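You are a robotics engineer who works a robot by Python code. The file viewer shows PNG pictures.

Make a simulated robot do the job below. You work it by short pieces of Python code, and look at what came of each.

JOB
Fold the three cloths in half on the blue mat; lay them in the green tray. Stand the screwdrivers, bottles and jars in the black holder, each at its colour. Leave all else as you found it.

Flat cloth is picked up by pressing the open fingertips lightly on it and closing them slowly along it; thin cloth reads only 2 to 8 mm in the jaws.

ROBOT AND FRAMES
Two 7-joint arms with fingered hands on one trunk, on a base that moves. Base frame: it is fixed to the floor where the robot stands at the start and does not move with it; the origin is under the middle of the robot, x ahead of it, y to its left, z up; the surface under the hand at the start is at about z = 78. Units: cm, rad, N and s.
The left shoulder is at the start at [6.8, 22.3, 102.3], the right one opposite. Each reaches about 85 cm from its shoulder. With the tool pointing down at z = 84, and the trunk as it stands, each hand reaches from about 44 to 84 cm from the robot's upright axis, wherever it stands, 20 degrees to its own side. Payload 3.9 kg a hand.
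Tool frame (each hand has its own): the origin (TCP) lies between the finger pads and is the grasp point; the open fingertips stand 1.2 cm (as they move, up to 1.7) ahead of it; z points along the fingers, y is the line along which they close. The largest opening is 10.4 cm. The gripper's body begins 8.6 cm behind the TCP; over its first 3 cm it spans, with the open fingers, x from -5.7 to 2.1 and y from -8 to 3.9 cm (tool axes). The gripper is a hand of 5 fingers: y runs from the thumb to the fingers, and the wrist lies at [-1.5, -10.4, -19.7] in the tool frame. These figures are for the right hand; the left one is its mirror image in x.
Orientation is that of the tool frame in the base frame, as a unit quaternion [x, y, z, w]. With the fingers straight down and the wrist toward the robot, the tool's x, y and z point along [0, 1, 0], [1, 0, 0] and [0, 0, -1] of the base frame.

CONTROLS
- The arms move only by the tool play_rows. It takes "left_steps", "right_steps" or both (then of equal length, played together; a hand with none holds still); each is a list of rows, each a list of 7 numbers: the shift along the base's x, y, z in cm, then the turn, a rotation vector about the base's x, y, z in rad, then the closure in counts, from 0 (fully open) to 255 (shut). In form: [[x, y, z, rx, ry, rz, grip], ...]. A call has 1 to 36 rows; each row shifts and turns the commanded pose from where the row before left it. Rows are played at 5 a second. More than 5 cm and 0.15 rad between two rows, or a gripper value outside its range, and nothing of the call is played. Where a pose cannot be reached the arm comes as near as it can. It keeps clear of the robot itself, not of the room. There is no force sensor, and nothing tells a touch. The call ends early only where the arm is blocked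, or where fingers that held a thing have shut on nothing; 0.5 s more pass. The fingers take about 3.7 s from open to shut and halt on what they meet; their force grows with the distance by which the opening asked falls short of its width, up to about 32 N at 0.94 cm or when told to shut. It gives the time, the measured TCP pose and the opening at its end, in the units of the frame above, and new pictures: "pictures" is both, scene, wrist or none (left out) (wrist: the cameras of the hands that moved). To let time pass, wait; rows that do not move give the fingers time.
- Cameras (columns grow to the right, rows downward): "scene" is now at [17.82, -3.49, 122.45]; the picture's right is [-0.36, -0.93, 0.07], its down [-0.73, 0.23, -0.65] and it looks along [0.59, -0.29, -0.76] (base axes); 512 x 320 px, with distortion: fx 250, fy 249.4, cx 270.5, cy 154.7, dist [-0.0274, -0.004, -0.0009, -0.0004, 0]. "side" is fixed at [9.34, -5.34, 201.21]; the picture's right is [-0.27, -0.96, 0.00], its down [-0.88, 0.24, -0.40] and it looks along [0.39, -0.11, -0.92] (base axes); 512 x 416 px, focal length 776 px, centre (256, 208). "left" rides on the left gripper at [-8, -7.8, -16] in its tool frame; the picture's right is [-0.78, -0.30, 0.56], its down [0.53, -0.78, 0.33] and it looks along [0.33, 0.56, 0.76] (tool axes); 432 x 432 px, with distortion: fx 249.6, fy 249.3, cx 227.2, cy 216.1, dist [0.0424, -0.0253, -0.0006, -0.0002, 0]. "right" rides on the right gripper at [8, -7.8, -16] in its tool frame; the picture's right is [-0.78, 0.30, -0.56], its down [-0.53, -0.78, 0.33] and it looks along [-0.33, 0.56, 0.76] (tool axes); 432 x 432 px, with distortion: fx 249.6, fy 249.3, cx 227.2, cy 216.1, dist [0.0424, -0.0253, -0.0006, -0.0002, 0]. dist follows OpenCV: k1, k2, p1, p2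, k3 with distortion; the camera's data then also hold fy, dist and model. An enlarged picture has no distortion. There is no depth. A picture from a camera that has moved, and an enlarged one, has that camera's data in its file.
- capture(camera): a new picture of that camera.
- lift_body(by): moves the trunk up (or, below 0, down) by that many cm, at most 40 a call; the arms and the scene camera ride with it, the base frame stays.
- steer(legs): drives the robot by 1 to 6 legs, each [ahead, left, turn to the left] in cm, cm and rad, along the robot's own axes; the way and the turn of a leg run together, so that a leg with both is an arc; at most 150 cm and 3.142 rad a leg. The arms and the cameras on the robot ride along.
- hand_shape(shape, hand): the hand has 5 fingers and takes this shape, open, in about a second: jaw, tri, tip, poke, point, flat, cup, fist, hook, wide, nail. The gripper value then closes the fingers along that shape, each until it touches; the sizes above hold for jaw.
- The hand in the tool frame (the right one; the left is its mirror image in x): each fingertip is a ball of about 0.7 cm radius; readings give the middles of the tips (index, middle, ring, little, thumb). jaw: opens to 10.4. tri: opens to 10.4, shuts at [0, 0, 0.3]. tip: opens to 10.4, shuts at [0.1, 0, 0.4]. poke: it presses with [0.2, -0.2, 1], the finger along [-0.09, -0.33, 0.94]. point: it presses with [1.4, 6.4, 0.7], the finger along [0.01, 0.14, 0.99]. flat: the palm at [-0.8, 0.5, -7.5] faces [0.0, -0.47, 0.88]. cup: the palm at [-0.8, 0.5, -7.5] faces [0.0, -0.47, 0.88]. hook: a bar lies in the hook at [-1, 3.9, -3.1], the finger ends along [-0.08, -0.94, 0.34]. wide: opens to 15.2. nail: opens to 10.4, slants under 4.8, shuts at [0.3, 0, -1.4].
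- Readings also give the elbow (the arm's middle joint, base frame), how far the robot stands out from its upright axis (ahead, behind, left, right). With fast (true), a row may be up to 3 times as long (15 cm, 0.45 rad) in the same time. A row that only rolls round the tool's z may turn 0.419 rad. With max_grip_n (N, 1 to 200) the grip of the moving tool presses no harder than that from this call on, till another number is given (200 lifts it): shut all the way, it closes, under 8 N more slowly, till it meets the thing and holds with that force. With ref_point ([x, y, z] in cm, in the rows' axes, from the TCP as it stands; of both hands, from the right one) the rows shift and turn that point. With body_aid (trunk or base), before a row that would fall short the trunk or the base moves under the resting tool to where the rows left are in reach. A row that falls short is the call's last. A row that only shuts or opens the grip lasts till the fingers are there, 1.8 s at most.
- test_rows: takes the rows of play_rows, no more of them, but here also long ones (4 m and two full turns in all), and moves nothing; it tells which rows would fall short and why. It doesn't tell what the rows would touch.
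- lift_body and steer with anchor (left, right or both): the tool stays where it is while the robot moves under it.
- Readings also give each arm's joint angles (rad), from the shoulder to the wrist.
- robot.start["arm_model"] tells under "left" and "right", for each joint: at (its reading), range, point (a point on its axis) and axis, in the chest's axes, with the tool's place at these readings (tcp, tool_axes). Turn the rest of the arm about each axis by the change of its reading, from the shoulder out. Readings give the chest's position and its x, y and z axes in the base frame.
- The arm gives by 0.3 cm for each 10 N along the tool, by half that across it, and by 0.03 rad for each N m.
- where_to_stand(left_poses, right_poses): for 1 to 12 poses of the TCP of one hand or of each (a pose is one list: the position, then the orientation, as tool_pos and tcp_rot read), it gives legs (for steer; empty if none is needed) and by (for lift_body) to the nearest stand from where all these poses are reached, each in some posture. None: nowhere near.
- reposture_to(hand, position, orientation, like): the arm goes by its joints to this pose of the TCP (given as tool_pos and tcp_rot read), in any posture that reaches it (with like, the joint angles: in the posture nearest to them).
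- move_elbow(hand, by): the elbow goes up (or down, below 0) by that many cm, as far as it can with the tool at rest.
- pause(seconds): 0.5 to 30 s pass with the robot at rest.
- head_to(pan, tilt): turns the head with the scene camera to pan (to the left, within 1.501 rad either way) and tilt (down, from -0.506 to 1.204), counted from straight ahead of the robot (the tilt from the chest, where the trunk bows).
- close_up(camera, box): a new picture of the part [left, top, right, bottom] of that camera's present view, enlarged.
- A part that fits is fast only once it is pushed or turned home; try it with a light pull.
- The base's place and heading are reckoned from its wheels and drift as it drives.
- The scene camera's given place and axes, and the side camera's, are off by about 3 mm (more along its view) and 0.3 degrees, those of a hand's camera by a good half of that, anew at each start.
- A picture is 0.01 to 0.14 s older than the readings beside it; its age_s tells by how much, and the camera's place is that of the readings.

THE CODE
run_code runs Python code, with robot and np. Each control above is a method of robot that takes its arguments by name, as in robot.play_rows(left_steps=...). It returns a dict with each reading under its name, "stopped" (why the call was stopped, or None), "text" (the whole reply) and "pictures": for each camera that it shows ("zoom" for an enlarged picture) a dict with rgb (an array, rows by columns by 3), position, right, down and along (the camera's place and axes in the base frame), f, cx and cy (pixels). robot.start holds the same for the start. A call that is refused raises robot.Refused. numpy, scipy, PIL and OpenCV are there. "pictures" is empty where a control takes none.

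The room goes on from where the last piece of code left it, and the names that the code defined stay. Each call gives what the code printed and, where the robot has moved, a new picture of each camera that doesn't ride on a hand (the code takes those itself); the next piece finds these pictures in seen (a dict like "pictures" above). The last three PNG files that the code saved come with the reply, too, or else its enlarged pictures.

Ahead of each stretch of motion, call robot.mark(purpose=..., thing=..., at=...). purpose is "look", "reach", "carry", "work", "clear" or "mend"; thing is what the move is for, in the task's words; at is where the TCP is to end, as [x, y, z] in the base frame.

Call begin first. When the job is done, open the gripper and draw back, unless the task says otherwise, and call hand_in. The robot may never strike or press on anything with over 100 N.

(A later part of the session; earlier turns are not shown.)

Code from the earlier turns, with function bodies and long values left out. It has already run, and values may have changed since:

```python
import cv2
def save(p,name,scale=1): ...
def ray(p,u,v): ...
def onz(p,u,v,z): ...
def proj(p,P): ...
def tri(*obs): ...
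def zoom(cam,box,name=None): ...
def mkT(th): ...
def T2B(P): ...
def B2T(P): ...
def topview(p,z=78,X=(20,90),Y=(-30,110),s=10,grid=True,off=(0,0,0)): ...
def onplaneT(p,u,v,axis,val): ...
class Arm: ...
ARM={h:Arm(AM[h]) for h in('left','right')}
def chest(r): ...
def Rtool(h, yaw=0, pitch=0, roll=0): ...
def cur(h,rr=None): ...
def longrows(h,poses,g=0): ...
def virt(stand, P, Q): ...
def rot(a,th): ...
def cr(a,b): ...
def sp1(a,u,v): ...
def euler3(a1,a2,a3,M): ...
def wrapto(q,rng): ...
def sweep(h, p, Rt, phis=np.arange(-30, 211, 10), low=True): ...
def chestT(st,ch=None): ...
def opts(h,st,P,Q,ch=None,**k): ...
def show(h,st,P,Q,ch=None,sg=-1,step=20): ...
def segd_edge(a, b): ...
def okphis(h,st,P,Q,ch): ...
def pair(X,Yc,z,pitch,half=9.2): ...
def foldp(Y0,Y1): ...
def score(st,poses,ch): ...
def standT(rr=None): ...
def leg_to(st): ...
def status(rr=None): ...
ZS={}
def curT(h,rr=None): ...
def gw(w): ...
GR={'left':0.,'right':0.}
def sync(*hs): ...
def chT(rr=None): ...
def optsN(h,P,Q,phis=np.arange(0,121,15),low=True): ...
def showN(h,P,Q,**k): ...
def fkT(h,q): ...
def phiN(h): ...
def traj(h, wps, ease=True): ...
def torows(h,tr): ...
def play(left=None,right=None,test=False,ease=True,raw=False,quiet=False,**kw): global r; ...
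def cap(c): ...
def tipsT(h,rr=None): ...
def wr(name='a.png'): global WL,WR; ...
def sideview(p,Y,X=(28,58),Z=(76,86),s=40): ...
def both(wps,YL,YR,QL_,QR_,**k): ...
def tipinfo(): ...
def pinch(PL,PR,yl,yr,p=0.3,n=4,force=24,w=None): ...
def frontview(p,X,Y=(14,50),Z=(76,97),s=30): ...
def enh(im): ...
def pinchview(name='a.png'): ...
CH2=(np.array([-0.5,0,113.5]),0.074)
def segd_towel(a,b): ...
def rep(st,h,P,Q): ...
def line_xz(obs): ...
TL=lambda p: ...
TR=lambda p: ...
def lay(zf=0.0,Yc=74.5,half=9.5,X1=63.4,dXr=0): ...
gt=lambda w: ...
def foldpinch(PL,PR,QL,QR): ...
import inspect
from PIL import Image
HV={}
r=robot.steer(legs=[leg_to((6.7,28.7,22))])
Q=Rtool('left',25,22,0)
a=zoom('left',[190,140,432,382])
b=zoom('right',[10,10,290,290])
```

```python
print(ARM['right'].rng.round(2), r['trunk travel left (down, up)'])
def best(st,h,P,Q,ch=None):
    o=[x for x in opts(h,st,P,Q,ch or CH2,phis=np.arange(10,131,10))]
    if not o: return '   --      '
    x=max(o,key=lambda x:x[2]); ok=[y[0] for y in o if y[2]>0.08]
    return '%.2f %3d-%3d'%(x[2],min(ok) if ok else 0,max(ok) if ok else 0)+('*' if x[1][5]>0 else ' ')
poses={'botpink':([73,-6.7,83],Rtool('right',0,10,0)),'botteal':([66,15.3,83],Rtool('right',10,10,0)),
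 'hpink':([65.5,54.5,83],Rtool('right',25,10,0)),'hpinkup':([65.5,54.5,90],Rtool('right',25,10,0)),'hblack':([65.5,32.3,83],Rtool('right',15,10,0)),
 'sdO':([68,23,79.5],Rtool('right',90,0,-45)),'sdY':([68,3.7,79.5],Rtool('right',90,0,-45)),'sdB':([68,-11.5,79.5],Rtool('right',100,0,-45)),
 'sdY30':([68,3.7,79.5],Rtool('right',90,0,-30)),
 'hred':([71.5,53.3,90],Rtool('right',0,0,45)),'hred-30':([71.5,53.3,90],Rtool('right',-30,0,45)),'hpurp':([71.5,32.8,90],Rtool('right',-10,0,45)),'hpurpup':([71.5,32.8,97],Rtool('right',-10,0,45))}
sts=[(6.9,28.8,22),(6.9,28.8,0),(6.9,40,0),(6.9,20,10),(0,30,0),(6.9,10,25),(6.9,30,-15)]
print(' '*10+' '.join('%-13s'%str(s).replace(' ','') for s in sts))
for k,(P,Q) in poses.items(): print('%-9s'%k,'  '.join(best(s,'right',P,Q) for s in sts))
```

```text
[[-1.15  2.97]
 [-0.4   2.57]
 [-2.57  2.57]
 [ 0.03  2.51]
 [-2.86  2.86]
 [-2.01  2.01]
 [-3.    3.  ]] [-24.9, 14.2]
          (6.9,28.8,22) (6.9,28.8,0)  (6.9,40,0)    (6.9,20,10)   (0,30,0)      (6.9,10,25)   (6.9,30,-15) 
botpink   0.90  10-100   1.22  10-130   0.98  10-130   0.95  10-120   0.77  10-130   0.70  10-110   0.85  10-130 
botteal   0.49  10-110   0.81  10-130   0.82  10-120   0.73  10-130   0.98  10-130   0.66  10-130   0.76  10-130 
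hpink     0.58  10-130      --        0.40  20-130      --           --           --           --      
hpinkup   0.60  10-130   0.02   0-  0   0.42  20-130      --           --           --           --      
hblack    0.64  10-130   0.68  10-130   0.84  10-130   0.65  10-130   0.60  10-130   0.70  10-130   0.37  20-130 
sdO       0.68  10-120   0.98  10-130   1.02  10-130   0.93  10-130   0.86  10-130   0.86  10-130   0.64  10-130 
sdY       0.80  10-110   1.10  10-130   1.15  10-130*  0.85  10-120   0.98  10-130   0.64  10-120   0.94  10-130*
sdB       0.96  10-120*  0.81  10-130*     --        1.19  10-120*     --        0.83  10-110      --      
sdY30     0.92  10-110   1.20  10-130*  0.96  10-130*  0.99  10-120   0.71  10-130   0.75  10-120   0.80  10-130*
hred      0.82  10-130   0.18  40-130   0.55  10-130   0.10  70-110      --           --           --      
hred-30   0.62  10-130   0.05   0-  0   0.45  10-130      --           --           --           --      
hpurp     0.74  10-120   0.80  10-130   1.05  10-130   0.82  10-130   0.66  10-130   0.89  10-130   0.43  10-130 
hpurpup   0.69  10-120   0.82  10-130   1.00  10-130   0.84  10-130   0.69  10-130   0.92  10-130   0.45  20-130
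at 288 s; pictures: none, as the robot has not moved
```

```python
camL=np.array([-8,-7.8,-16.]);AXL=np.array([[-0.78,-0.30,0.56],[0.53,-0.78,0.33],[0.33,0.56,0.76]])
camR=np.array([8,-7.8,-16.]);AXR=np.array([[-0.78,0.30,-0.56],[-0.53,-0.78,0.33],[-0.33,0.56,0.76]])
def pix(h,P,Q,pts):
    c,A=(camL,AXL) if h=='left' else (camR,AXR)
    v=(Q.inv().apply(np.array(pts,float)-P)-c)@A.T
    return np.stack([227.2+249.6*v[:,0]/v[:,2],216.1+249.3*v[:,1]/v[:,2]],1)
pts=[[71.5,53.3,83.5],[71.5,32.8,83.5],[65.5,54.5,81],[65.5,32.3,81],[71.5,53.3,92],[71.5,32.8,92]]
for P in ([58,74,90],[60,72,88],[56,72,88],[60,76,86]):
  for yaw,p,ro in [(-15,20,0),(-30,20,0),(-45,20,0),(-45,35,0),(-30,30,-15),(-60,30,0)]:
    Q=Rtool('left',yaw,p,ro);P=np.array(P,float)
    o=optsN('left',P,Q,phis=[15,30,50])
    if not o: continue
    print(P,yaw,p,ro,'cam',(P+Q.apply(camL)).round(0),'W',(P+Q.apply(ARM['left'].wt)).round(0),[(x[0],round(x[2],2),x[3].round(0).tolist()) for x in o if x[0] in(30,50)][:2],pix('left',P,Q,pts).round(0)[[0,1,2,3,5]].astype(int).tolist())
```

```text
[58. 74. 90.] -15 20 0 cam [ 44.  70. 102.] W [ 42.  80. 105.] [(30, np.float64(0.87), [16.0, 73.0, 93.0]), (30, np.float64(0.33), [16.0, 73.0, 93.0])] [[351, 114], [489, -12], [389, 145], [564, -8], [482, -102]]
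[58. 74. 90.] -30 20 0 cam [ 43.  73. 102.] W [ 44.  84. 105.] [(30, np.float64(0.76), [17.0, 73.0, 95.0]), (30, np.float64(0.69), [17.0, 73.0, 95.0])] [[304, 131], [384, 33], [342, 151], [435, 33], [365, -27]]
[58. 74. 90.] -45 20 0 cam [ 43.  77. 102.] W [ 47.  87. 105.] [(30, np.float64(0.59), [21.0, 74.0, 99.0]), (30, np.float64(0.59), [21.0, 74.0, 99.0])] [[266, 150], [314, 70], [303, 163], [353, 68], [292, 26]]
[58. 74. 90.] -45 35 0 cam [41. 79. 99.] W [ 45.  89. 100.] [(30, np.float64(0.66), [19.0, 74.0, 97.0]), (30, np.float64(0.66), [19.0, 74.0, 97.0])] [[290, 183], [342, 117], [325, 194], [380, 113], [320, 79]]
[58. 74. 90.] -30 30 -15 cam [40. 70. 98.] W [ 40.  80. 102.] [(30, np.float64(0.91), [13.0, 72.0, 91.0]), (30, np.float64(0.72), [13.0, 72.0, 91.0])] [[339, 121], [434, -10], [381, 136], [505, -31], [395, -67]]
[60. 72. 88.] -15 20 0 cam [ 46.  68. 100.] W [ 44.  78. 103.] [(30, np.float64(0.84), [17.0, 71.0, 92.0]), (30, np.float64(0.33), [17.0, 71.0, 92.0])] [[343, 114], [493, -23], [384, 149], [578, -21], [487, -126]]
[60. 72. 88.] -30 20 0 cam [ 45.  71. 100.] W [ 46.  82. 103.] [(30, np.float64(0.82), [19.0, 72.0, 95.0]), (30, np.float64(0.7), [19.0, 72.0, 95.0])] [[299, 130], [386, 25], [340, 153], [441, 23], [366, -42]]
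[60. 72. 88.] -45 20 0 cam [ 45.  75. 100.] W [ 49.  85. 103.] [(30, np.float64(0.65), [22.0, 72.0, 99.0]), (30, np.float64(0.65), [22.0, 72.0, 99.0])] [[263, 149], [315, 63], [303, 162], [357, 59], [291, 14]]
[60. 72. 88.] -45 35 0 cam [43. 77. 97.] W [47. 87. 98.] [(30, np.float64(0.71), [20.0, 72.0, 97.0]), (30, np.float64(0.71), [20.0, 72.0, 97.0])] [[285, 179], [342, 109], [323, 191], [383, 105], [318, 68]]
[60. 72. 88.] -30 30 -15 cam [42. 68. 96.] W [ 42.  78. 100.] [(30, np.float64(0.86), [14.0, 71.0, 90.0]), (30, np.float64(0.73), [14.0, 71.0, 90.0])] [[329, 122], [431, -20], [373, 138], [509, -46], [388, -83]]
[56. 72. 88.] -15 20 0 cam [ 42.  68. 100.] W [ 40.  78. 103.] [(30, np.float64(0.88), [13.0, 72.0, 91.0]), (30, np.float64(0.29), [13.0, 72.0, 91.0])] [[322, 111], [454, -12], [355, 141], [522, -8], [441, -99]]
[56. 72. 88.] -30 20 0 cam [ 41.  71. 100.] W [ 42.  82. 103.] [(30, np.float64(0.77), [15.0, 73.0, 93.0]), (30, np.float64(0.64), [15.0, 73.0, 93.0])] [[280, 131], [360, 34], [314, 151], [407, 34], [338, -25]]
[56. 72. 88.] -45 20 0 cam [ 41.  75. 100.] W [ 45.  85. 103.] [(30, np.float64(0.6), [18.0, 73.0, 96.0]), (30, np.float64(0.6), [18.0, 73.0, 96.0])] [[245, 152], [296, 72], [279, 165], [333, 69], [271, 28]]
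[56. 72. 88.] -45 35 0 cam [39. 77. 97.] W [43. 87. 98.] [(30, np.float64(0.69), [16.0, 73.0, 94.0]), (30, np.float64(0.69), [16.0, 73.0, 94.0])] [[268, 184], [324, 118], [300, 195], [360, 114], [301, 80]]
[56. 72. 88.] -30 30 -15 cam [38. 68. 96.] W [ 38.  78. 100.] [(30, np.float64(0.9), [10.0, 71.0, 89.0]), (30, np.float64(0.69), [10.0, 71.0, 89.0])] [[311, 126], [402, 1], [347, 141], [464, -18], [362, -53]]
[56. 72. 88.] -60 30 0 cam [42. 81. 98.] W [ 48.  89. 100.] [(30, np.float64(0.41), [22.0, 73.0, 100.0]), (30, np.float64(0.41), [22.0, 73.0, 100.0])] [[230, 195], [268, 134], [263, 202], [298, 130], [244, 101]]
[60. 76. 86.] -15 20 0 cam [46. 72. 98.] W [ 44.  82. 101.] [(30, np.float64(0.86), [17.0, 72.0, 93.0]), (30, np.float64(0.49), [17.0, 72.0, 93.0])] [[365, 74], [526, -75], [411, 105], [622, -82], [525, -197]]
[60. 76. 86.] -30 20 0 cam [45. 75. 98.] W [ 46.  86. 101.] [(30, np.float64(0.82), [19.0, 73.0, 96.0]), (30, np.float64(0.82), [19.0, 73.0, 96.0])] [[310, 96], [398, -9], [353, 115], [456, -14], [379, -82]]
[60. 76. 86.] -45 20 0 cam [45. 79. 98.] W [ 49.  89. 101.] [(30, np.float64(0.41), [24.0, 72.0, 103.0]), (30, np.float64(0.41), [24.0, 72.0, 103.0])] [[267, 119], [319, 38], [307, 129], [360, 33], [295, -13]]
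[60. 76. 86.] -45 35 0 cam [43. 81. 95.] W [47. 91. 96.] [(30, np.float64(0.12), [25.0, 72.0, 104.0]), (30, np.float64(0.12), [25.0, 72.0, 104.0])] [[291, 153], [346, 89], [328, 161], [386, 83], [322, 47]]
[60. 76. 86.] -30 30 -15 cam [42. 72. 94.] W [42. 82. 98.] [(30, np.float64(0.88), [14.0, 72.0, 91.0]), (30, np.float64(0.88), [14.0, 72.0, 91.0])] [[337, 83], [443, -63], [385, 92], [525, -99], [399, -131]]
at 288 s; pictures: none, as the robot has not moved
```

```python
robot.mark(purpose="reach",thing="pink bottle",at=list(T2B([73,-6.7,83])))
r=robot.hand_shape(shape='tri',hand='right');sync();GR['right']=0
print(r['right_fingertips'],r['right_width'],r['right_shape'])
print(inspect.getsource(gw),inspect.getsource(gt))
LP=np.array([60,71,89.5]);LQ=Rtool('left',-42,30,0)
play(left=[(14,LP,LQ,None),(8,None,None,None)],right=[(9,[57,31,94],Rtool('right',15,12,0),gw(7)),(9,[66,0,94.5],Rtool('right',3,12,0),gw(5)),(4,[70.5,-6.7,93],Rtool('right',0,12,0),gw(5))])
print(r['right_fingertips'])
wr()
```

```text
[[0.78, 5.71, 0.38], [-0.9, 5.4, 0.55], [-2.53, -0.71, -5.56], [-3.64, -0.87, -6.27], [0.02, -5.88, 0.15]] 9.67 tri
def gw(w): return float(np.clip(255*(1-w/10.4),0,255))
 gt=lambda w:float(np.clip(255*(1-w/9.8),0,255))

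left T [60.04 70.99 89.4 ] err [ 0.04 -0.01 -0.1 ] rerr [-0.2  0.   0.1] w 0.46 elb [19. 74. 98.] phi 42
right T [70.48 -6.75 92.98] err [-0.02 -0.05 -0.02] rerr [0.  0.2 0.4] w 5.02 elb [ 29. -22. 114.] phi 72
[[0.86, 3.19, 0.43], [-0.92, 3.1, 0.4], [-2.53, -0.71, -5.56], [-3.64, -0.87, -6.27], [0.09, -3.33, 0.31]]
at 294 s; pictures: scene, side, a.png
```

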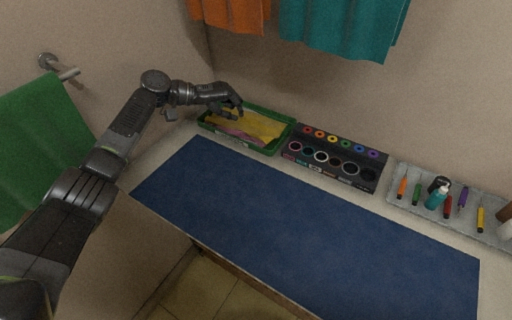

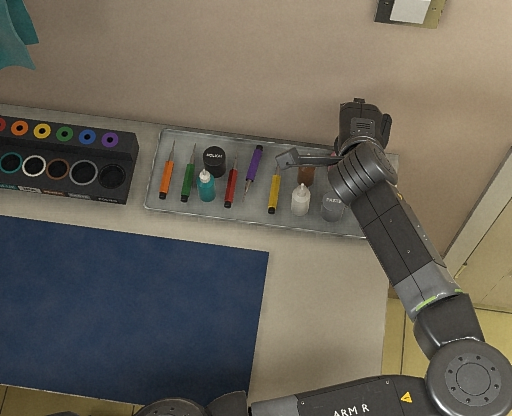

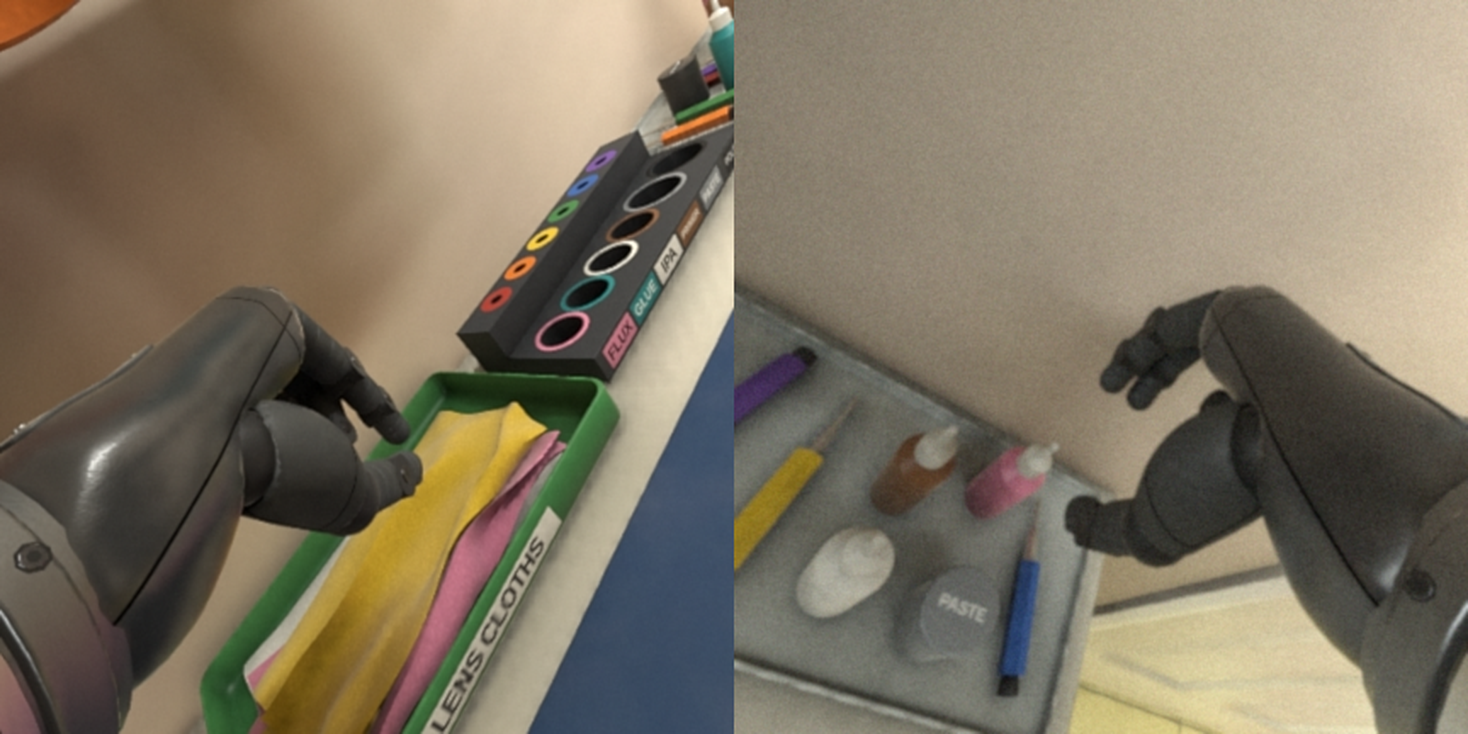

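```python
HV['L3a']=zoom('left',[265,125,385,245]);HV['L3b']=zoom('left',[312,60,432,180])
HV['S3']=zoom('scene',[275,118,395,193]);HV['D3']=zoom('side',[0,110,150,215])
BV={'R':zoom('right',[20,220,220,420]),'Rp':zoom('right',[120,240,200,320])}
save(np.hstack([HV['L3a']['rgb'],HV['L3b']['rgb']]),'a.png',1.7)
save(np.hstack([BV['R']['rgb'],BV['Rp']['rgb']]),'b.png',1.7)
print(HV['D3']['rgb'].shape,HV['S3']['rgb'].shape)
save(np.vstack([HV['S3']['rgb'],HV['D3']['rgb']]),'c.png',2)
```

```text
(416, 512, 3) (320, 512, 3)
at 294 s; pictures: a.png, b.png, c.png
```

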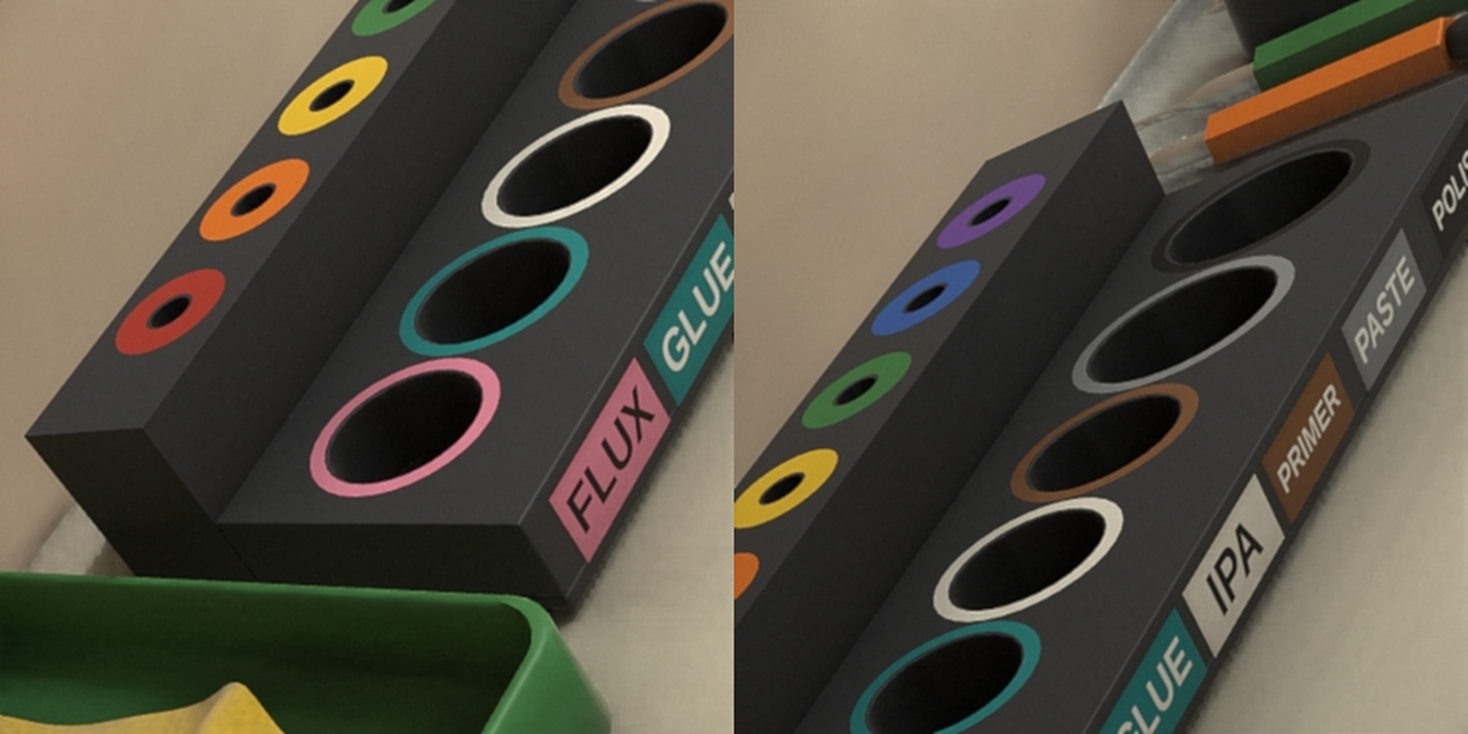

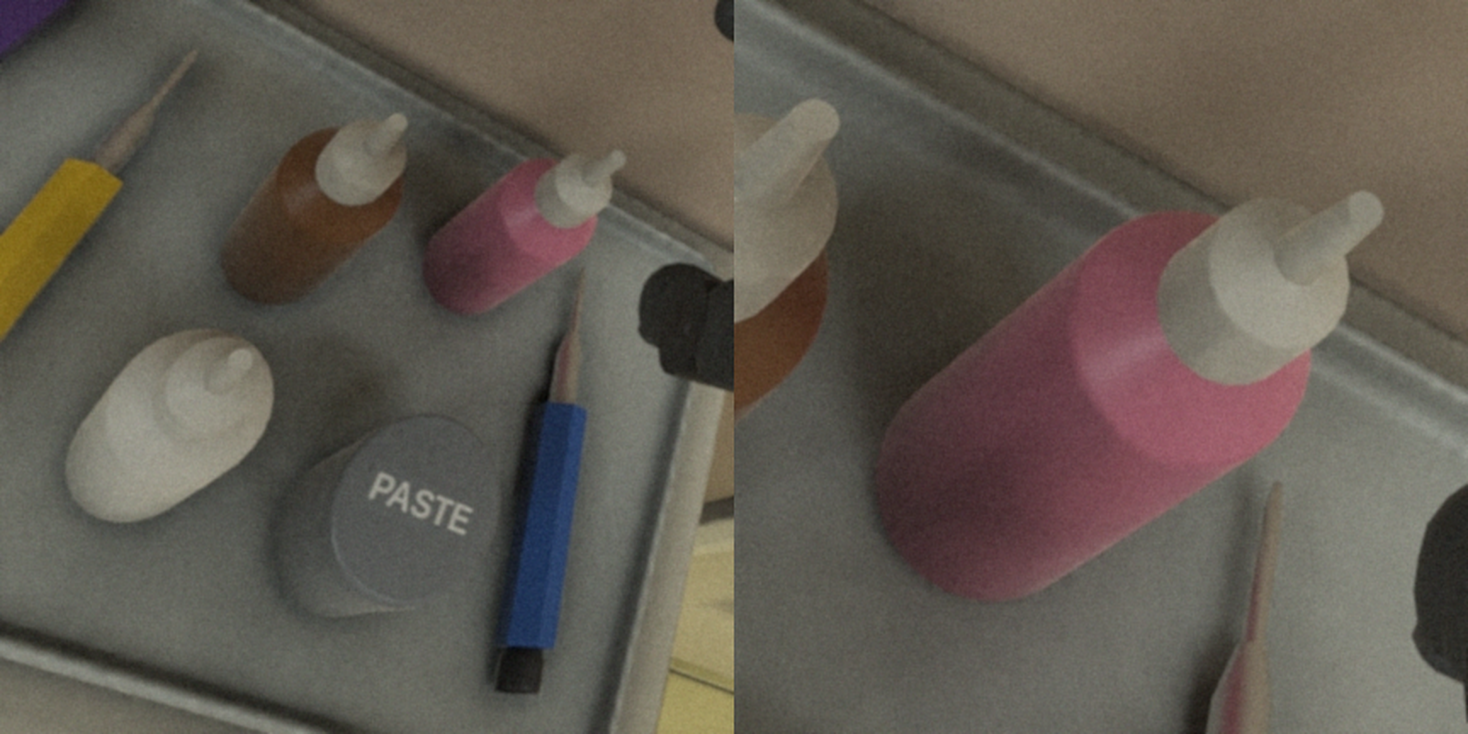

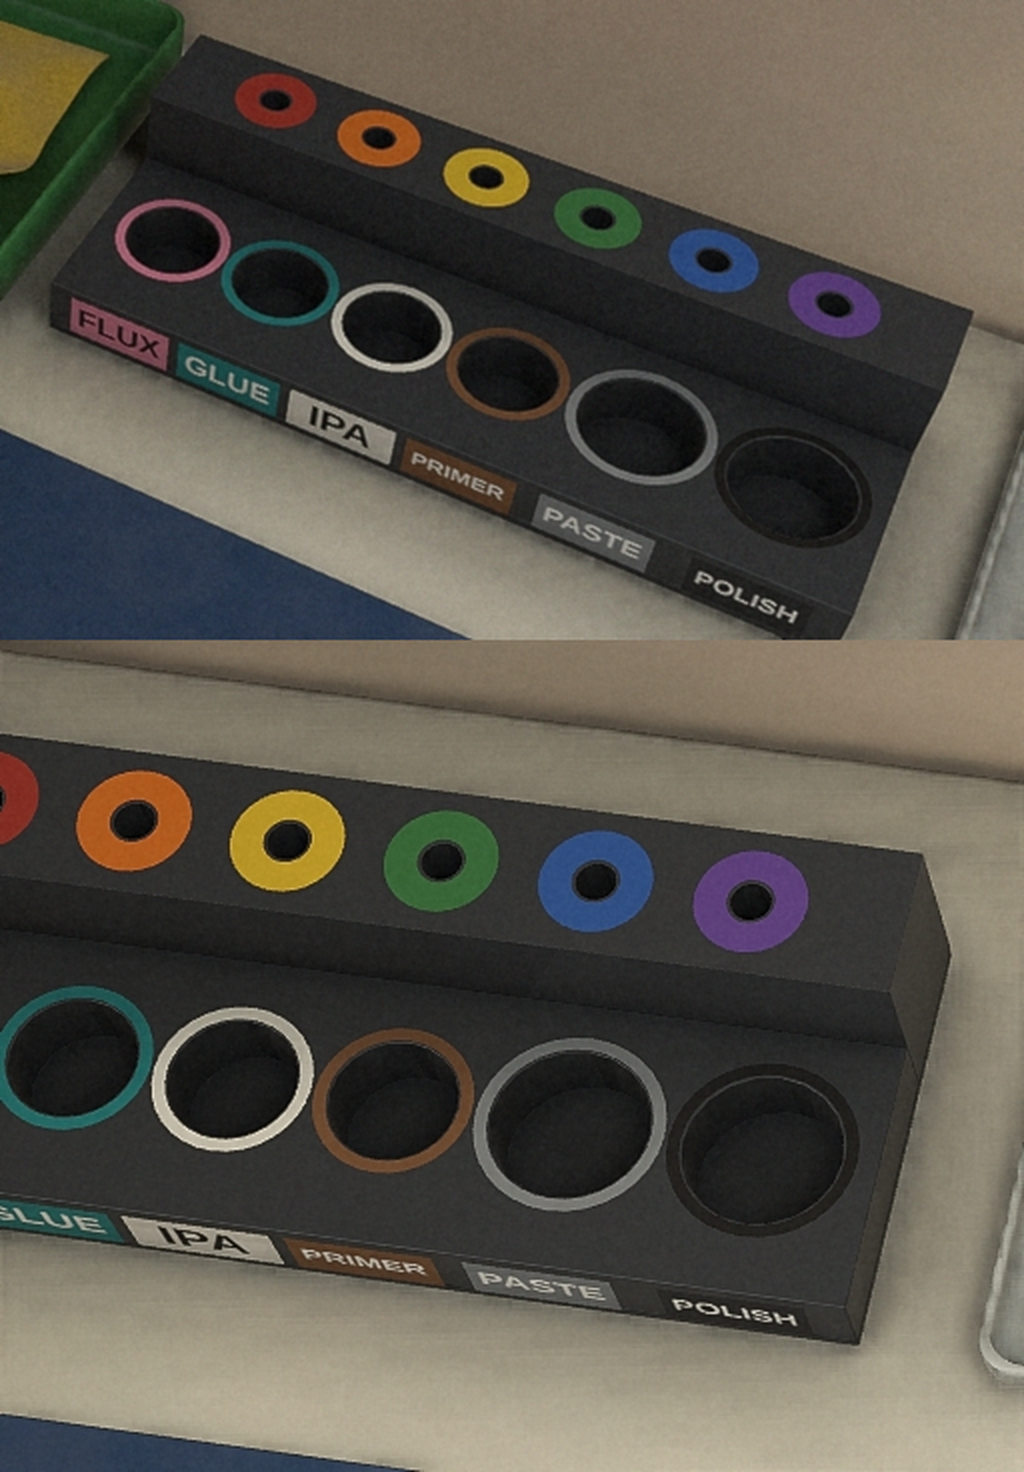

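```python
from scipy.ndimage import map_coordinates, gaussian_filter
from scipy.optimize import least_squares
def sample(p,PT):
    sh=PT.shape[:-1];uv=proj(p,T2B(PT.reshape(-1,3)));im=p['rgb'].astype(float)
    ok=(uv[:,0]>1)&(uv[:,0]<im.shape[1]-2)&(uv[:,1]>1)&(uv[:,1]<im.shape[0]-2)
    c=np.stack([map_coordinates(im[...,k],[uv[:,1],uv[:,0]],order=1,mode='nearest') for k in range(3)],1)
    return c.reshape(sh+(3,)),ok.reshape(sh)
def ringscore(p,c,z,R0,w=0.12):
    th=np.linspace(0,2*np.pi,48,endpoint=False);u=np.stack([np.cos(th),np.sin(th),0*th],1)
    C=np.array([c[0],c[1],z]);(a,oa),(b,ob)=sample(p,C+u*(R0-w)),sample(p,C+u*(R0+w))
    d=(a-b);m=np.median(d,0);n=np.linalg.norm(m)+1e-6
    return np.mean(np.minimum(d@m/n,1.3*n)*(oa&ob))
def ringfit(p,c0,z,R0,srch=1.2):
    g=np.arange(-srch,srch+.01,0.15)
    c=max(((c0[0]+dx,c0[1]+dy) for dx in g for dy in g),key=lambda c:ringscore(p,c,z,R0,0.18))
    c=np.array(c);th=np.linspace(0,2*np.pi,72,endpoint=False);u=np.stack([np.cos(th),np.sin(th),0*th],1);Rr=R0
    for it in range(2):
        rs=np.arange(Rr-0.25,Rr+0.25,0.01);col,ok=sample(p,np.r_[c,z]+u[:,None]*rs[None,:,None])
        m=np.median(col[:,:6].mean(1)-col[:,-6:].mean(1),0);s=gaussian_filter(col@m,(0,3));gr=-np.gradient(s,axis=1);k=gr.argmax(1);good=ok.all(1)&(gr.max(1)>0.4*np.median(gr.max(1)))
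        if good.sum()<40: return None
        pts=c+u[good,:2]*rs[k[good]][:,None]
        f=least_squares(lambda x:np.linalg.norm(pts-x[:2],axis=1)-x[2],np.r_[c,Rr],loss='soft_l1',f_scale=0.02);c=f.x[:2];Rr=f.x[2]
    return c,Rr,np.median(np.abs(f.fun))
H0={'pink':(65.5,54.3,81,2.05),'teal':(65.5,50.1,81,2.05),'white':(65.5,45.9,81,2.05),'brown':(65.5,41.7,81,2.05),'grey':(65.5,37.1,81,2.45),'black':(65.5,32.2,81,2.45),
    'red':(72,53.1,83.5,1.45),'orange':(72,49.1,83.5,1.45),'yellow':(72,45,83.5,1.45),'green':(72,41,83.5,1.45),'blue':(72,36.9,83.5,1.45),'purple':(72,32.8,83.5,1.45)}
OBS={}
for k,(X,Y,z,R0) in H0.items():
    out=[]
    for nm in ['L1a','L1b','R1','L2a','L2b','R2','R3','L3a','L3b','S3','D3']:
        p=HV[nm];uv=proj(p,T2B(np.array([[X,Y,z]])))[0]
        if not(15<uv[0]<p['rgb'].shape[1]-15 and 15<uv[1]<p['rgb'].shape[0]-15): continue
        f=ringfit(p,(X,Y),z,R0,1.5)
        if f and f[2]<0.04 and abs(f[1]-R0)<0.2: OBS[k,nm]=np.r_[f[0],z];out.append('%s(%.2f %.2f r%.2f)'%(nm,*f[0],f[1]))
    print(k,' '.join(out))
```

```text
pink L2a(64.64 54.04 r2.01) R3(65.09 54.59 r2.04) L3a(64.59 54.94 r2.01) S3(65.26 54.91 r2.02)
teal L1a(64.47 49.92 r2.09) L2a(64.62 49.90 r2.01) R3(65.09 50.45 r2.03) L3a(64.56 50.84 r2.00) L3b(64.56 50.85 r2.01) S3(65.25 50.79 r2.02) D3(65.72 49.76 r2.05)
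white L1a(64.50 45.71 r2.02) R1(64.32 45.71 r2.03) L2a(64.58 45.76 r2.02) R3(65.09 46.30 r2.05) L3a(64.53 46.75 r2.01) L3b(64.53 46.75 r2.01) S3(65.24 46.66 r2.02) D3(65.70 45.57 r2.05)
brown L1a(64.48 41.57 r2.01) L1b(64.48 41.57 r2.01) R1(64.32 41.61 r2.01) L3a(64.50 42.66 r2.00) L3b(64.50 42.67 r2.00) S3(65.23 42.54 r2.01) D3(65.68 41.38 r2.04)
grey L1b(64.46 37.05 r2.41) R1(64.32 37.13 r2.40) L2b(64.53 37.08 r2.41) L3b(64.47 38.20 r2.39) S3(65.22 38.03 r2.41) D3(65.66 36.79 r2.44)
black L1b(64.42 32.13 r2.39) R1(64.31 32.26 r2.37) L2b(64.49 32.16 r2.41) L3b(64.43 33.36 r2.37) S3(65.20 33.13 r2.39) D3(65.63 31.80 r2.44)
red L1a(70.79 53.31 r1.48) L2a(70.57 53.19 r1.47) R2(70.71 53.40 r1.48) R3(70.98 53.37 r1.49) L3a(70.60 53.14 r1.47) S3(71.04 53.90 r1.44)
orange L1a(70.76 49.26 r1.48) L2a(70.54 49.16 r1.47) R2(70.72 49.39 r1.48) R3(70.99 49.33 r1.49) L3a(70.57 49.13 r1.47) S3(71.03 49.94 r1.44) D3(71.36 48.95 r1.46)
yellow L1a(70.73 45.21 r1.48) R1(70.63 45.35 r1.48) L2a(70.52 45.13 r1.47) R2(70.72 45.38 r1.49) R3(70.99 45.29 r1.50) L3a(70.54 45.13 r1.47) S3(71.02 45.98 r1.45) D3(71.34 44.95 r1.46)
green R1(70.65 41.35 r1.47) L2a(70.49 41.11 r1.46) R2(70.71 41.37 r1.46) R3(70.99 41.26 r1.47) L3b(70.49 41.14 r1.46) S3(71.00 42.01 r1.44) D3(71.32 40.94 r1.45)
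blue L1b(70.68 37.12 r1.47) R1(70.64 37.34 r1.47) L2b(70.47 37.08 r1.46) R2(70.73 37.35 r1.47) R3(70.99 37.21 r1.48) L3b(70.46 37.15 r1.46) S3(70.99 38.06 r1.44) D3(71.30 36.93 r1.45)
purple L1b(70.66 33.08 r1.47) R1(70.64 33.32 r1.47) L2b(70.44 33.06 r1.46) R2(70.74 33.33 r1.46) L3b(70.42 33.17 r1.46) S3(70.98 34.10 r1.44) D3(71.29 32.92 r1.45)
at 294 s; pictures: none, as the robot has not moved
```

```python
def triT(obs):
    A=np.zeros((3,3));b=np.zeros(3);rs=[]
    for o,P in obs:
        d=(P-o)/np.linalg.norm(P-o);M=np.eye(3)-np.outer(d,d);A+=M;b+=M@o;rs.append((o,d))
    X=np.linalg.solve(A,b);return X,[round(float(np.linalg.norm(np.cross(X-o,d))),2) for o,d in rs]
for nm in ['L1a','R1','L2a','R2','R3','L3a','S3','D3']: print(nm,B2T(HV[nm]['position']).round(1))
for k in H0:
    for grp in (['L1a','L1b','R1','L2a','L2b','R2'],['R3','L3a','L3b'],['L1a','L1b','R1','L2a','L2b','R2','R3','L3a','L3b']):
        ob=[(B2T(HV[nm]['position']),OBS[k,nm]) for nm in grp if (k,nm) in OBS]
        if len({tuple(o.round(1)) for o,_ in ob})>1: X,e=triT(ob);print(k,X.round(2),max(e),end=' | ')
    print()
# pink bottle
p=BV['Rp'];print(B2T(p['position']))
for nm in ZS: print(nm,ZS[nm]['rgb'].shape)
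save(np.hstack([ZS['t3']['rgb'],ZS['t4']['rgb']]),'a.png',1.5)
```

```text
L1a [37.  33.5 99.6]
R1 [30.4 29.3 99.7]
L2a [ 39.8  35.5 106. ]
R2 [ 34.1  29.2 106.1]
R3 [ 44.5  55.6 104.9]
L3a [43.7 74.9 99.3]
S3 [ 17.   34.2 133.8]
D3 [ 10.7  -1.2 201.2]
pink [65.13 54.56 80.72] 0.15 | pink [65.22 54.48 80.55] 0.21 | 
teal [64.8  50.06 80.8 ] 0.05 | teal [65.07 50.37 80.69] 0.22 | teal [65.15 50.27 80.57] 0.26 | 
white [64.78 45.87 80.78] 0.06 | white [65.05 46.19 80.69] 0.24 | white [65.16 46.05 80.55] 0.28 | 
brown [64.55 41.63 80.93] 0.08 | brown [65.07 41.8  80.56] 0.09 | 
grey [64.6  37.11 80.89] 0.08 | grey [65.03 37.18 80.56] 0.12 | 
black [64.47 32.19 80.96] 0.1 | black [65.   32.18 80.56] 0.15 | 
red [70.05 52.91 83.88] 0.05 | red [70.44 53.38 83.76] 0.14 | red [70.61 53.27 83.58] 0.21 | 
orange [69.98 48.93 83.91] 0.07 | orange [70.42 49.41 83.76] 0.16 | orange [70.61 49.25 83.57] 0.23 | 
yellow [70.17 45.08 83.76] 0.09 | yellow [70.4  45.44 83.77] 0.17 | yellow [70.59 45.25 83.56] 0.25 | 
green [70.08 41.12 83.8 ] 0.09 | green [70.37 41.49 83.77] 0.18 | green [70.56 41.27 83.57] 0.26 | 
blue [69.96 37.12 83.86] 0.12 | blue [70.36 37.52 83.77] 0.19 | blue [70.58 37.23 83.55] 0.27 | 
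purple [69.88 33.17 83.9 ] 0.13 | purple [70.4  33.19 83.6 ] 0.14 | 
[ 59.6    1.25 107.14]
h1 (416, 512, 3)
h2 (416, 512, 3)
t1 (416, 512, 3)
t2 (416, 512, 3)
t3 (416, 512, 3)
t4 (416, 512, 3)
at 294 s; pictures: a.png
```

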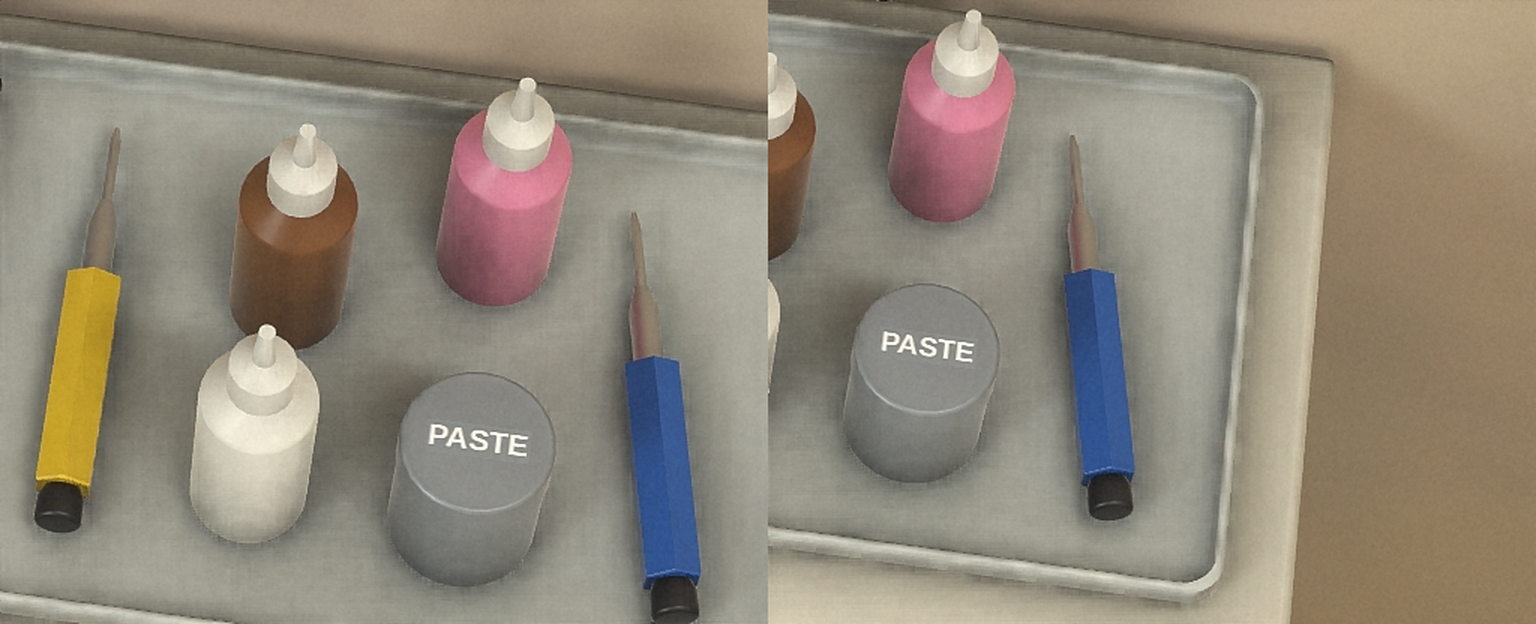

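```python
def cpt(p,pts,z): return np.array([onplaneT(p,u,v,2,z)[:2] for u,v in pts])
p=BV['Rp'];cv_=lambda L:[((u-734)/1.7,v/1.7) for u,v in L]
bot=cv_([(878,470),(888,528),(930,578),(985,601),(1030,592)]);sho=cv_([(1073,305),(1085,380),(1130,440),(1190,466),(1270,438),(1308,372),(1100,240),(1180,211)]);noz=cv_([(1365,209)])
def res(x,z0=78.3):
    return np.r_[np.linalg.norm(cpt(p,bot,z0)-x[:2],axis=1)-x[2],np.linalg.norm(cpt(p,sho,x[3])-x[:2],axis=1)-x[2],(cpt(p,noz,x[4])-x[:2]).ravel()]
for z0 in (78.1,78.3,78.6):
    f=least_squares(res,[73,-6.7,1.45,83.5,87],args=(z0,));print(z0,f.x.round(2),np.abs(f.fun).max().round(2))
X,e=tri((p,*noz[0]),(ZS['t3'],528/1.5,84/1.5));print(B2T(X),e)
pR=BV['R']
for nm,a_,b_ in [('brown',(397,122),(307,130)),('white',(239,358),(267,331)),('bluetip',(583,266),(634,213)),('yeltip',(196,50),(116,128))]:
    X,e=tri((pR,a_[0]/1.7,a_[1]/1.7),(ZS['t3'],b_[0]/1.5,b_[1]/1.5));print(nm,B2T(X).round(2),np.round(e,2),onplaneT(pR,a_[0]/1.7,a_[1]/1.7,2,87.3 if 'tip' not in nm else 79).round(2))
```

```text
78.1 [72.64 -6.22  1.49 83.8  87.66] 0.04
78.3 [72.55 -6.17  1.48 83.96 87.8 ] 0.04
78.6 [72.42 -6.09  1.47 84.2  88.  ] 0.04
[73.65 -6.67 86.41] [0.13455185661923005, 0.1345518566192405]
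brown [73.08 -1.36 83.52] [0.17 0.17] [70.76 -0.97 87.3 ]
white [64.8  -0.74 88.8 ] [0.28 0.28] [65.08 -0.62 87.3 ]
bluetip [ 74.97 -10.2   77.56] [0.2 0.2] [74.01 -9.61 79.  ]
yeltip [70.87  3.38 86.28] [0.27 0.27] [74.39  4.11 79.  ]
at 294 s; pictures: none, as the robot has not moved
```

```python
QB=Rtool('right',0,6,0)
play(right=[(5,[72.5,-6.2,88.5],QB,gw(4.8))])
print(r['right_fingertips'])
def circ(p,im,c,z,R0,col=(0,255,0),sc=1):
    th=np.linspace(0,2*np.pi,60);uv=proj(p,T2B(np.stack([c[0]+R0*np.cos(th),c[1]+R0*np.sin(th),0*th+z],1)))
    cv2.polylines(im,[((uv+0.5)*sc*16-8).round().astype(np.int32)],False,col,1,cv2.LINE_AA,4)
def big(p,sc=1.7,gain=1.0): return np.ascontiguousarray(np.clip(cv2.resize(p['rgb'],None,fx=sc,fy=sc,interpolation=cv2.INTER_CUBIC).astype(float)*gain,0,255).astype(np.uint8))
def botov(p,c,sc=1.7,z0=78.3,gain=1.3):
    im=big(p,sc,gain)
    for z,R0 in((0,1.48),(5.66,1.48),(9.5,0.2)): circ(p,im,c,z0+z,R0,sc=sc)
    return im
p2=zoom('right',[120,210,260,350])
Image.fromarray(np.hstack([botov(p2,(72.55,-6.17)),botov(p,(72.55,-6.17))])).save('a.png')
```

```text
right T [72.35 -6.22 88.55] err [-0.15 -0.02  0.05] rerr [ 0.  -0.   0.2] w 4.82 elb [ 33. -20. 112.] phi 94
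[[0.94, 3.11, 0.39], [-0.89, 3.04, 0.37], [-2.53, -0.71, -5.56], [-3.64, -0.87, -6.27], [-0.04, -3.21, 0.35]]
at 296 s; pictures: scene, side, a.png
```

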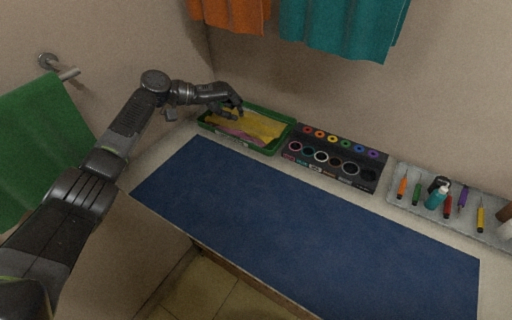

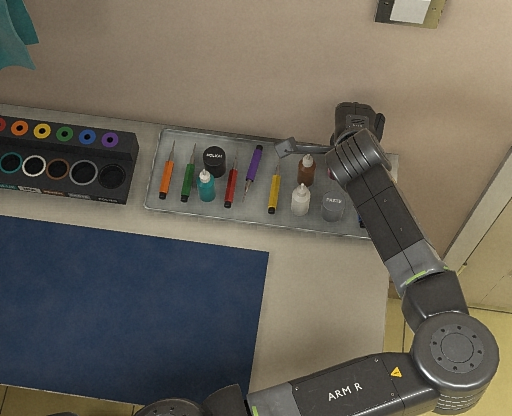

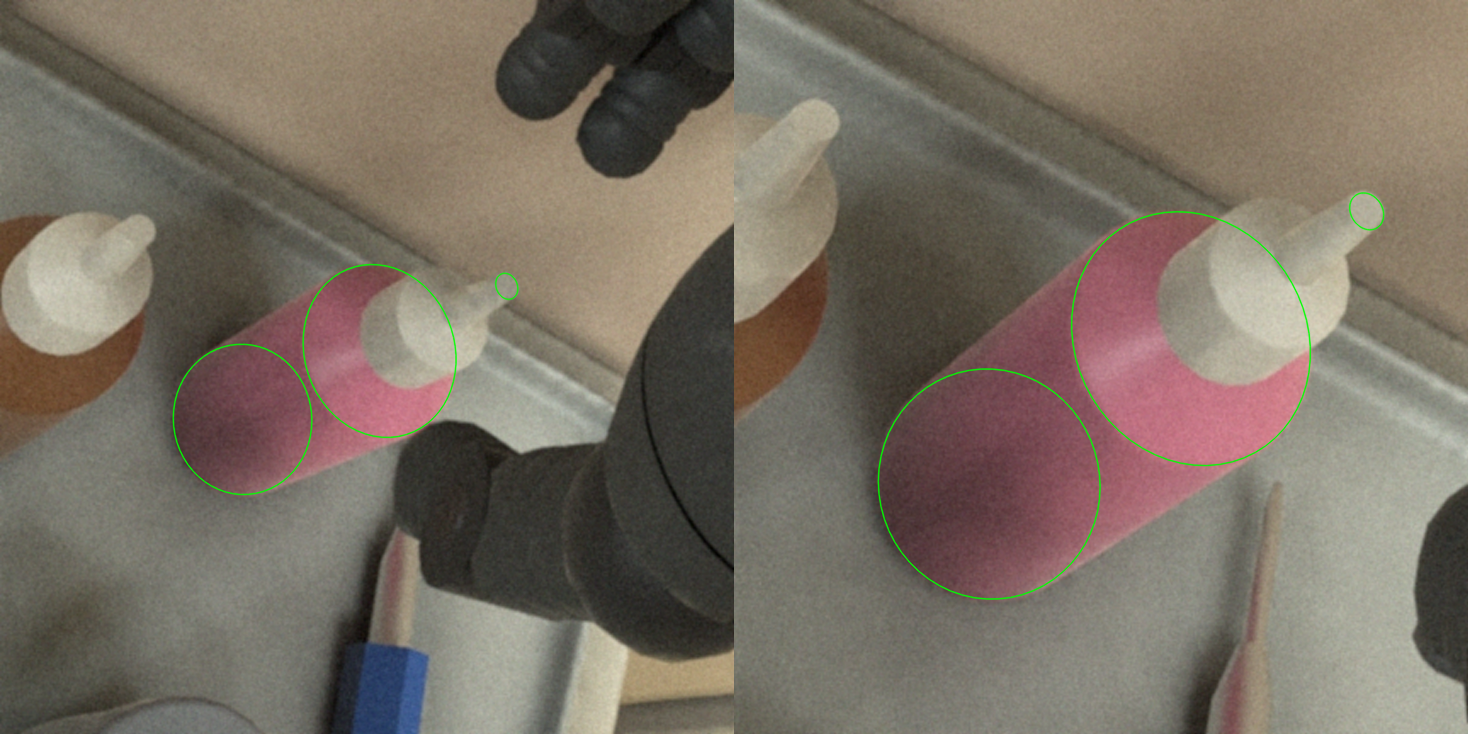

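```python
def shut(h,n=6,rows=2):
    play(**{h:[(1,None,None,255),(rows,None,None,255)]},ease=False,max_grip_n=n)
    if r['stopped']: sync(h)
    print('tips',np.array(r[h+'_fingertips'])[[0,1,4]].tolist())
play(right=[(5,[72.65,-6.17,83.15],QB,gw(4.6))])
p1=zoom('right',[130,170,290,330])
shut('right',6)
p2=zoom('right',[130,170,290,330])
Image.fromarray(np.hstack([botov(p1,(72.55,-6.17)),botov(p2,(72.55,-6.17))])).save('a.png')
```

```text
right T [72.5  -6.21 83.31] err [-0.15 -0.04  0.16] rerr [-0.2 -0.5  0.2] w 4.62 elb [ 34. -19. 111.] phi 98
right T [72.63 -6.18 83.16] err [-0.02 -0.01  0.01] rerr [-0.   0.1  0.3] w 2.44 elb [ 34. -19. 111.] phi 98
tips [[0.91, 1.71, 0.35], [-0.94, 1.56, 0.38], [0.02, -2.22, 0.31]]
at 299 s; pictures: scene, side, a.png
```

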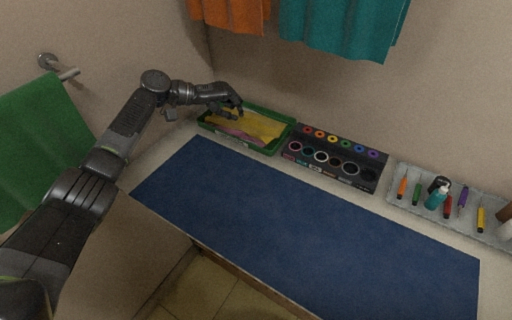

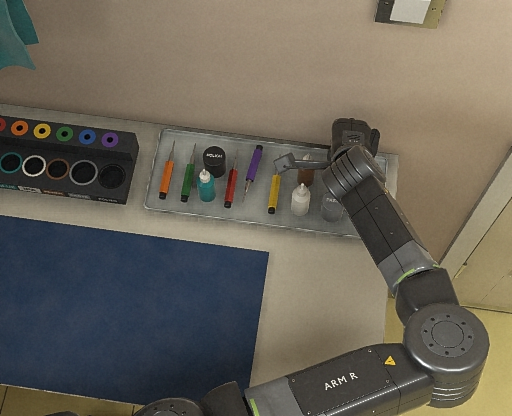

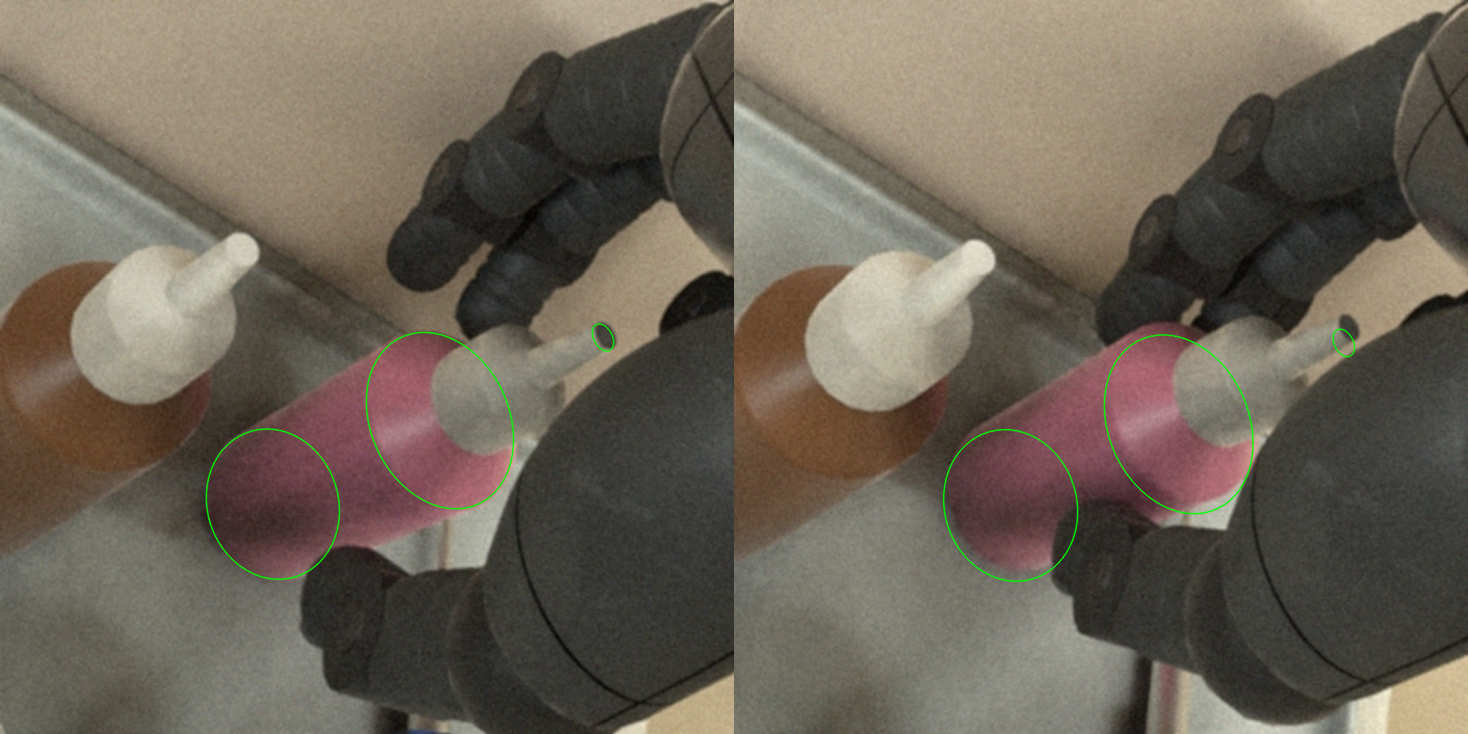

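```python
HOLE={'pink':(65.1,54.5),'teal':(65.08,50.35),'white':(65.06,46.2),'brown':(65.04,42.05),'grey':(65.02,37.5),'black':(65.0,32.6),
 'red':(70.65,53.3),'orange':(70.63,49.3),'yellow':(70.61,45.3),'green':(70.59,41.3),'blue':(70.57,37.3),'purple':(70.55,33.3)}
ZF=80.65;ZB=83.65
def grab(h,C):
    # object's frame (table-aligned at C) in the tool frame
    P,Q=curT(h);return Q.inv().apply(np.array(C,float)-P),Q.inv()
def objpose(h,G):
    P,Q=curT(h);return P+Q.apply(G[0]),Q*G[1]
G=grab('right',[72.77,-6.17,78.3]);print(G[0])
QH=Rtool('right',25,6,0)
def tcp_for(G,Q,C): return np.array(C,float)-Q.apply(G[0])
Ph=tcp_for(G,QH,[*HOLE['pink'],ZF+1.2]);print(Ph)
robot.mark(purpose="carry",thing="pink bottle",at=list(T2B(Ph-[0,0,3.5])))
play(right=[(3,[72.5,-6.17,87.5],QB,255),(4,[70.5,-5.5,94.3],QB,255),(6,[63,12,94.5],Rtool('right',8,6,0),255),(8,[62.5,42,90.5],Rtool('right',20,6,0),255),(5,Ph+[-0.3,-0.8,1.2],QH,255),(3,Ph,QH,255)])
def holeviews(k,zc,span=9,cams=('right','left','scene')):
    # enlarged views centred on a hole
    out=[]
    for cam in cams:
        p=cap(cam);C=T2B(np.array([[*HOLE[k],zc]]));uv=proj(p,C)[0];d=np.linalg.norm(C[0]-p['position']);H_,W_=p['rgb'].shape[:2]
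        hh=max(span/2*p['f']/d,H_/12.);hw=hh*W_/H_
        cx=np.clip(uv[0],hw,W_-hw);cy=np.clip(uv[1],hh,H_-hh)
        out.append(zoom(cam,[cx-hw,cy-hh,cx+hw,cy+hh]))
    return out
def drawobj(p,im,C,Ro,prof,sc,col=(0,255,0)):
    th=np.linspace(0,2*np.pi,60)
    for z,R0 in prof:
        uv=proj(p,T2B(C+Ro.apply(np.stack([R0*np.cos(th),R0*np.sin(th),0*th+z],1))))
        cv2.polylines(im,[((uv+0.5)*sc*16-8).round().astype(np.int32)],False,col,1,cv2.LINE_AA,4)
BOT=[(0,1.48),(5.66,1.48),(9.5,0.2)]
def showviews(V,k,C,Ro,prof,zc,R0,name='a.png',gain=1.5):
    ims=[]
    for p in V:
        sc=640/p['rgb'].shape[0];im=big(p,sc,gain);drawobj(p,im,C,Ro,prof,sc);circ(p,im,HOLE[k],zc,R0,(255,255,0),sc)
        w=im.shape[1];ims.append(im[:,max(0,w//2-320):w//2+320])
    Image.fromarray(np.hstack(ims)).save(name)
V=holeviews('pink',ZF+2.5,12);C,Ro=objpose('right',G);print(C)
showviews(V,'pink',C,Ro,BOT,ZF,2.02)
```

```text
[ 0.01 -0.36  4.85]
[64.97 54.42 86.71]
right T [64.93 54.39 86.71] err [-0.04 -0.03  0.  ] rerr [-0.   0.1  0.3] w 2.31 elb [ 48.  18. 104.] phi 72
[65.05 54.46 81.85]
at 306 s; pictures: scene, side, a.png
```

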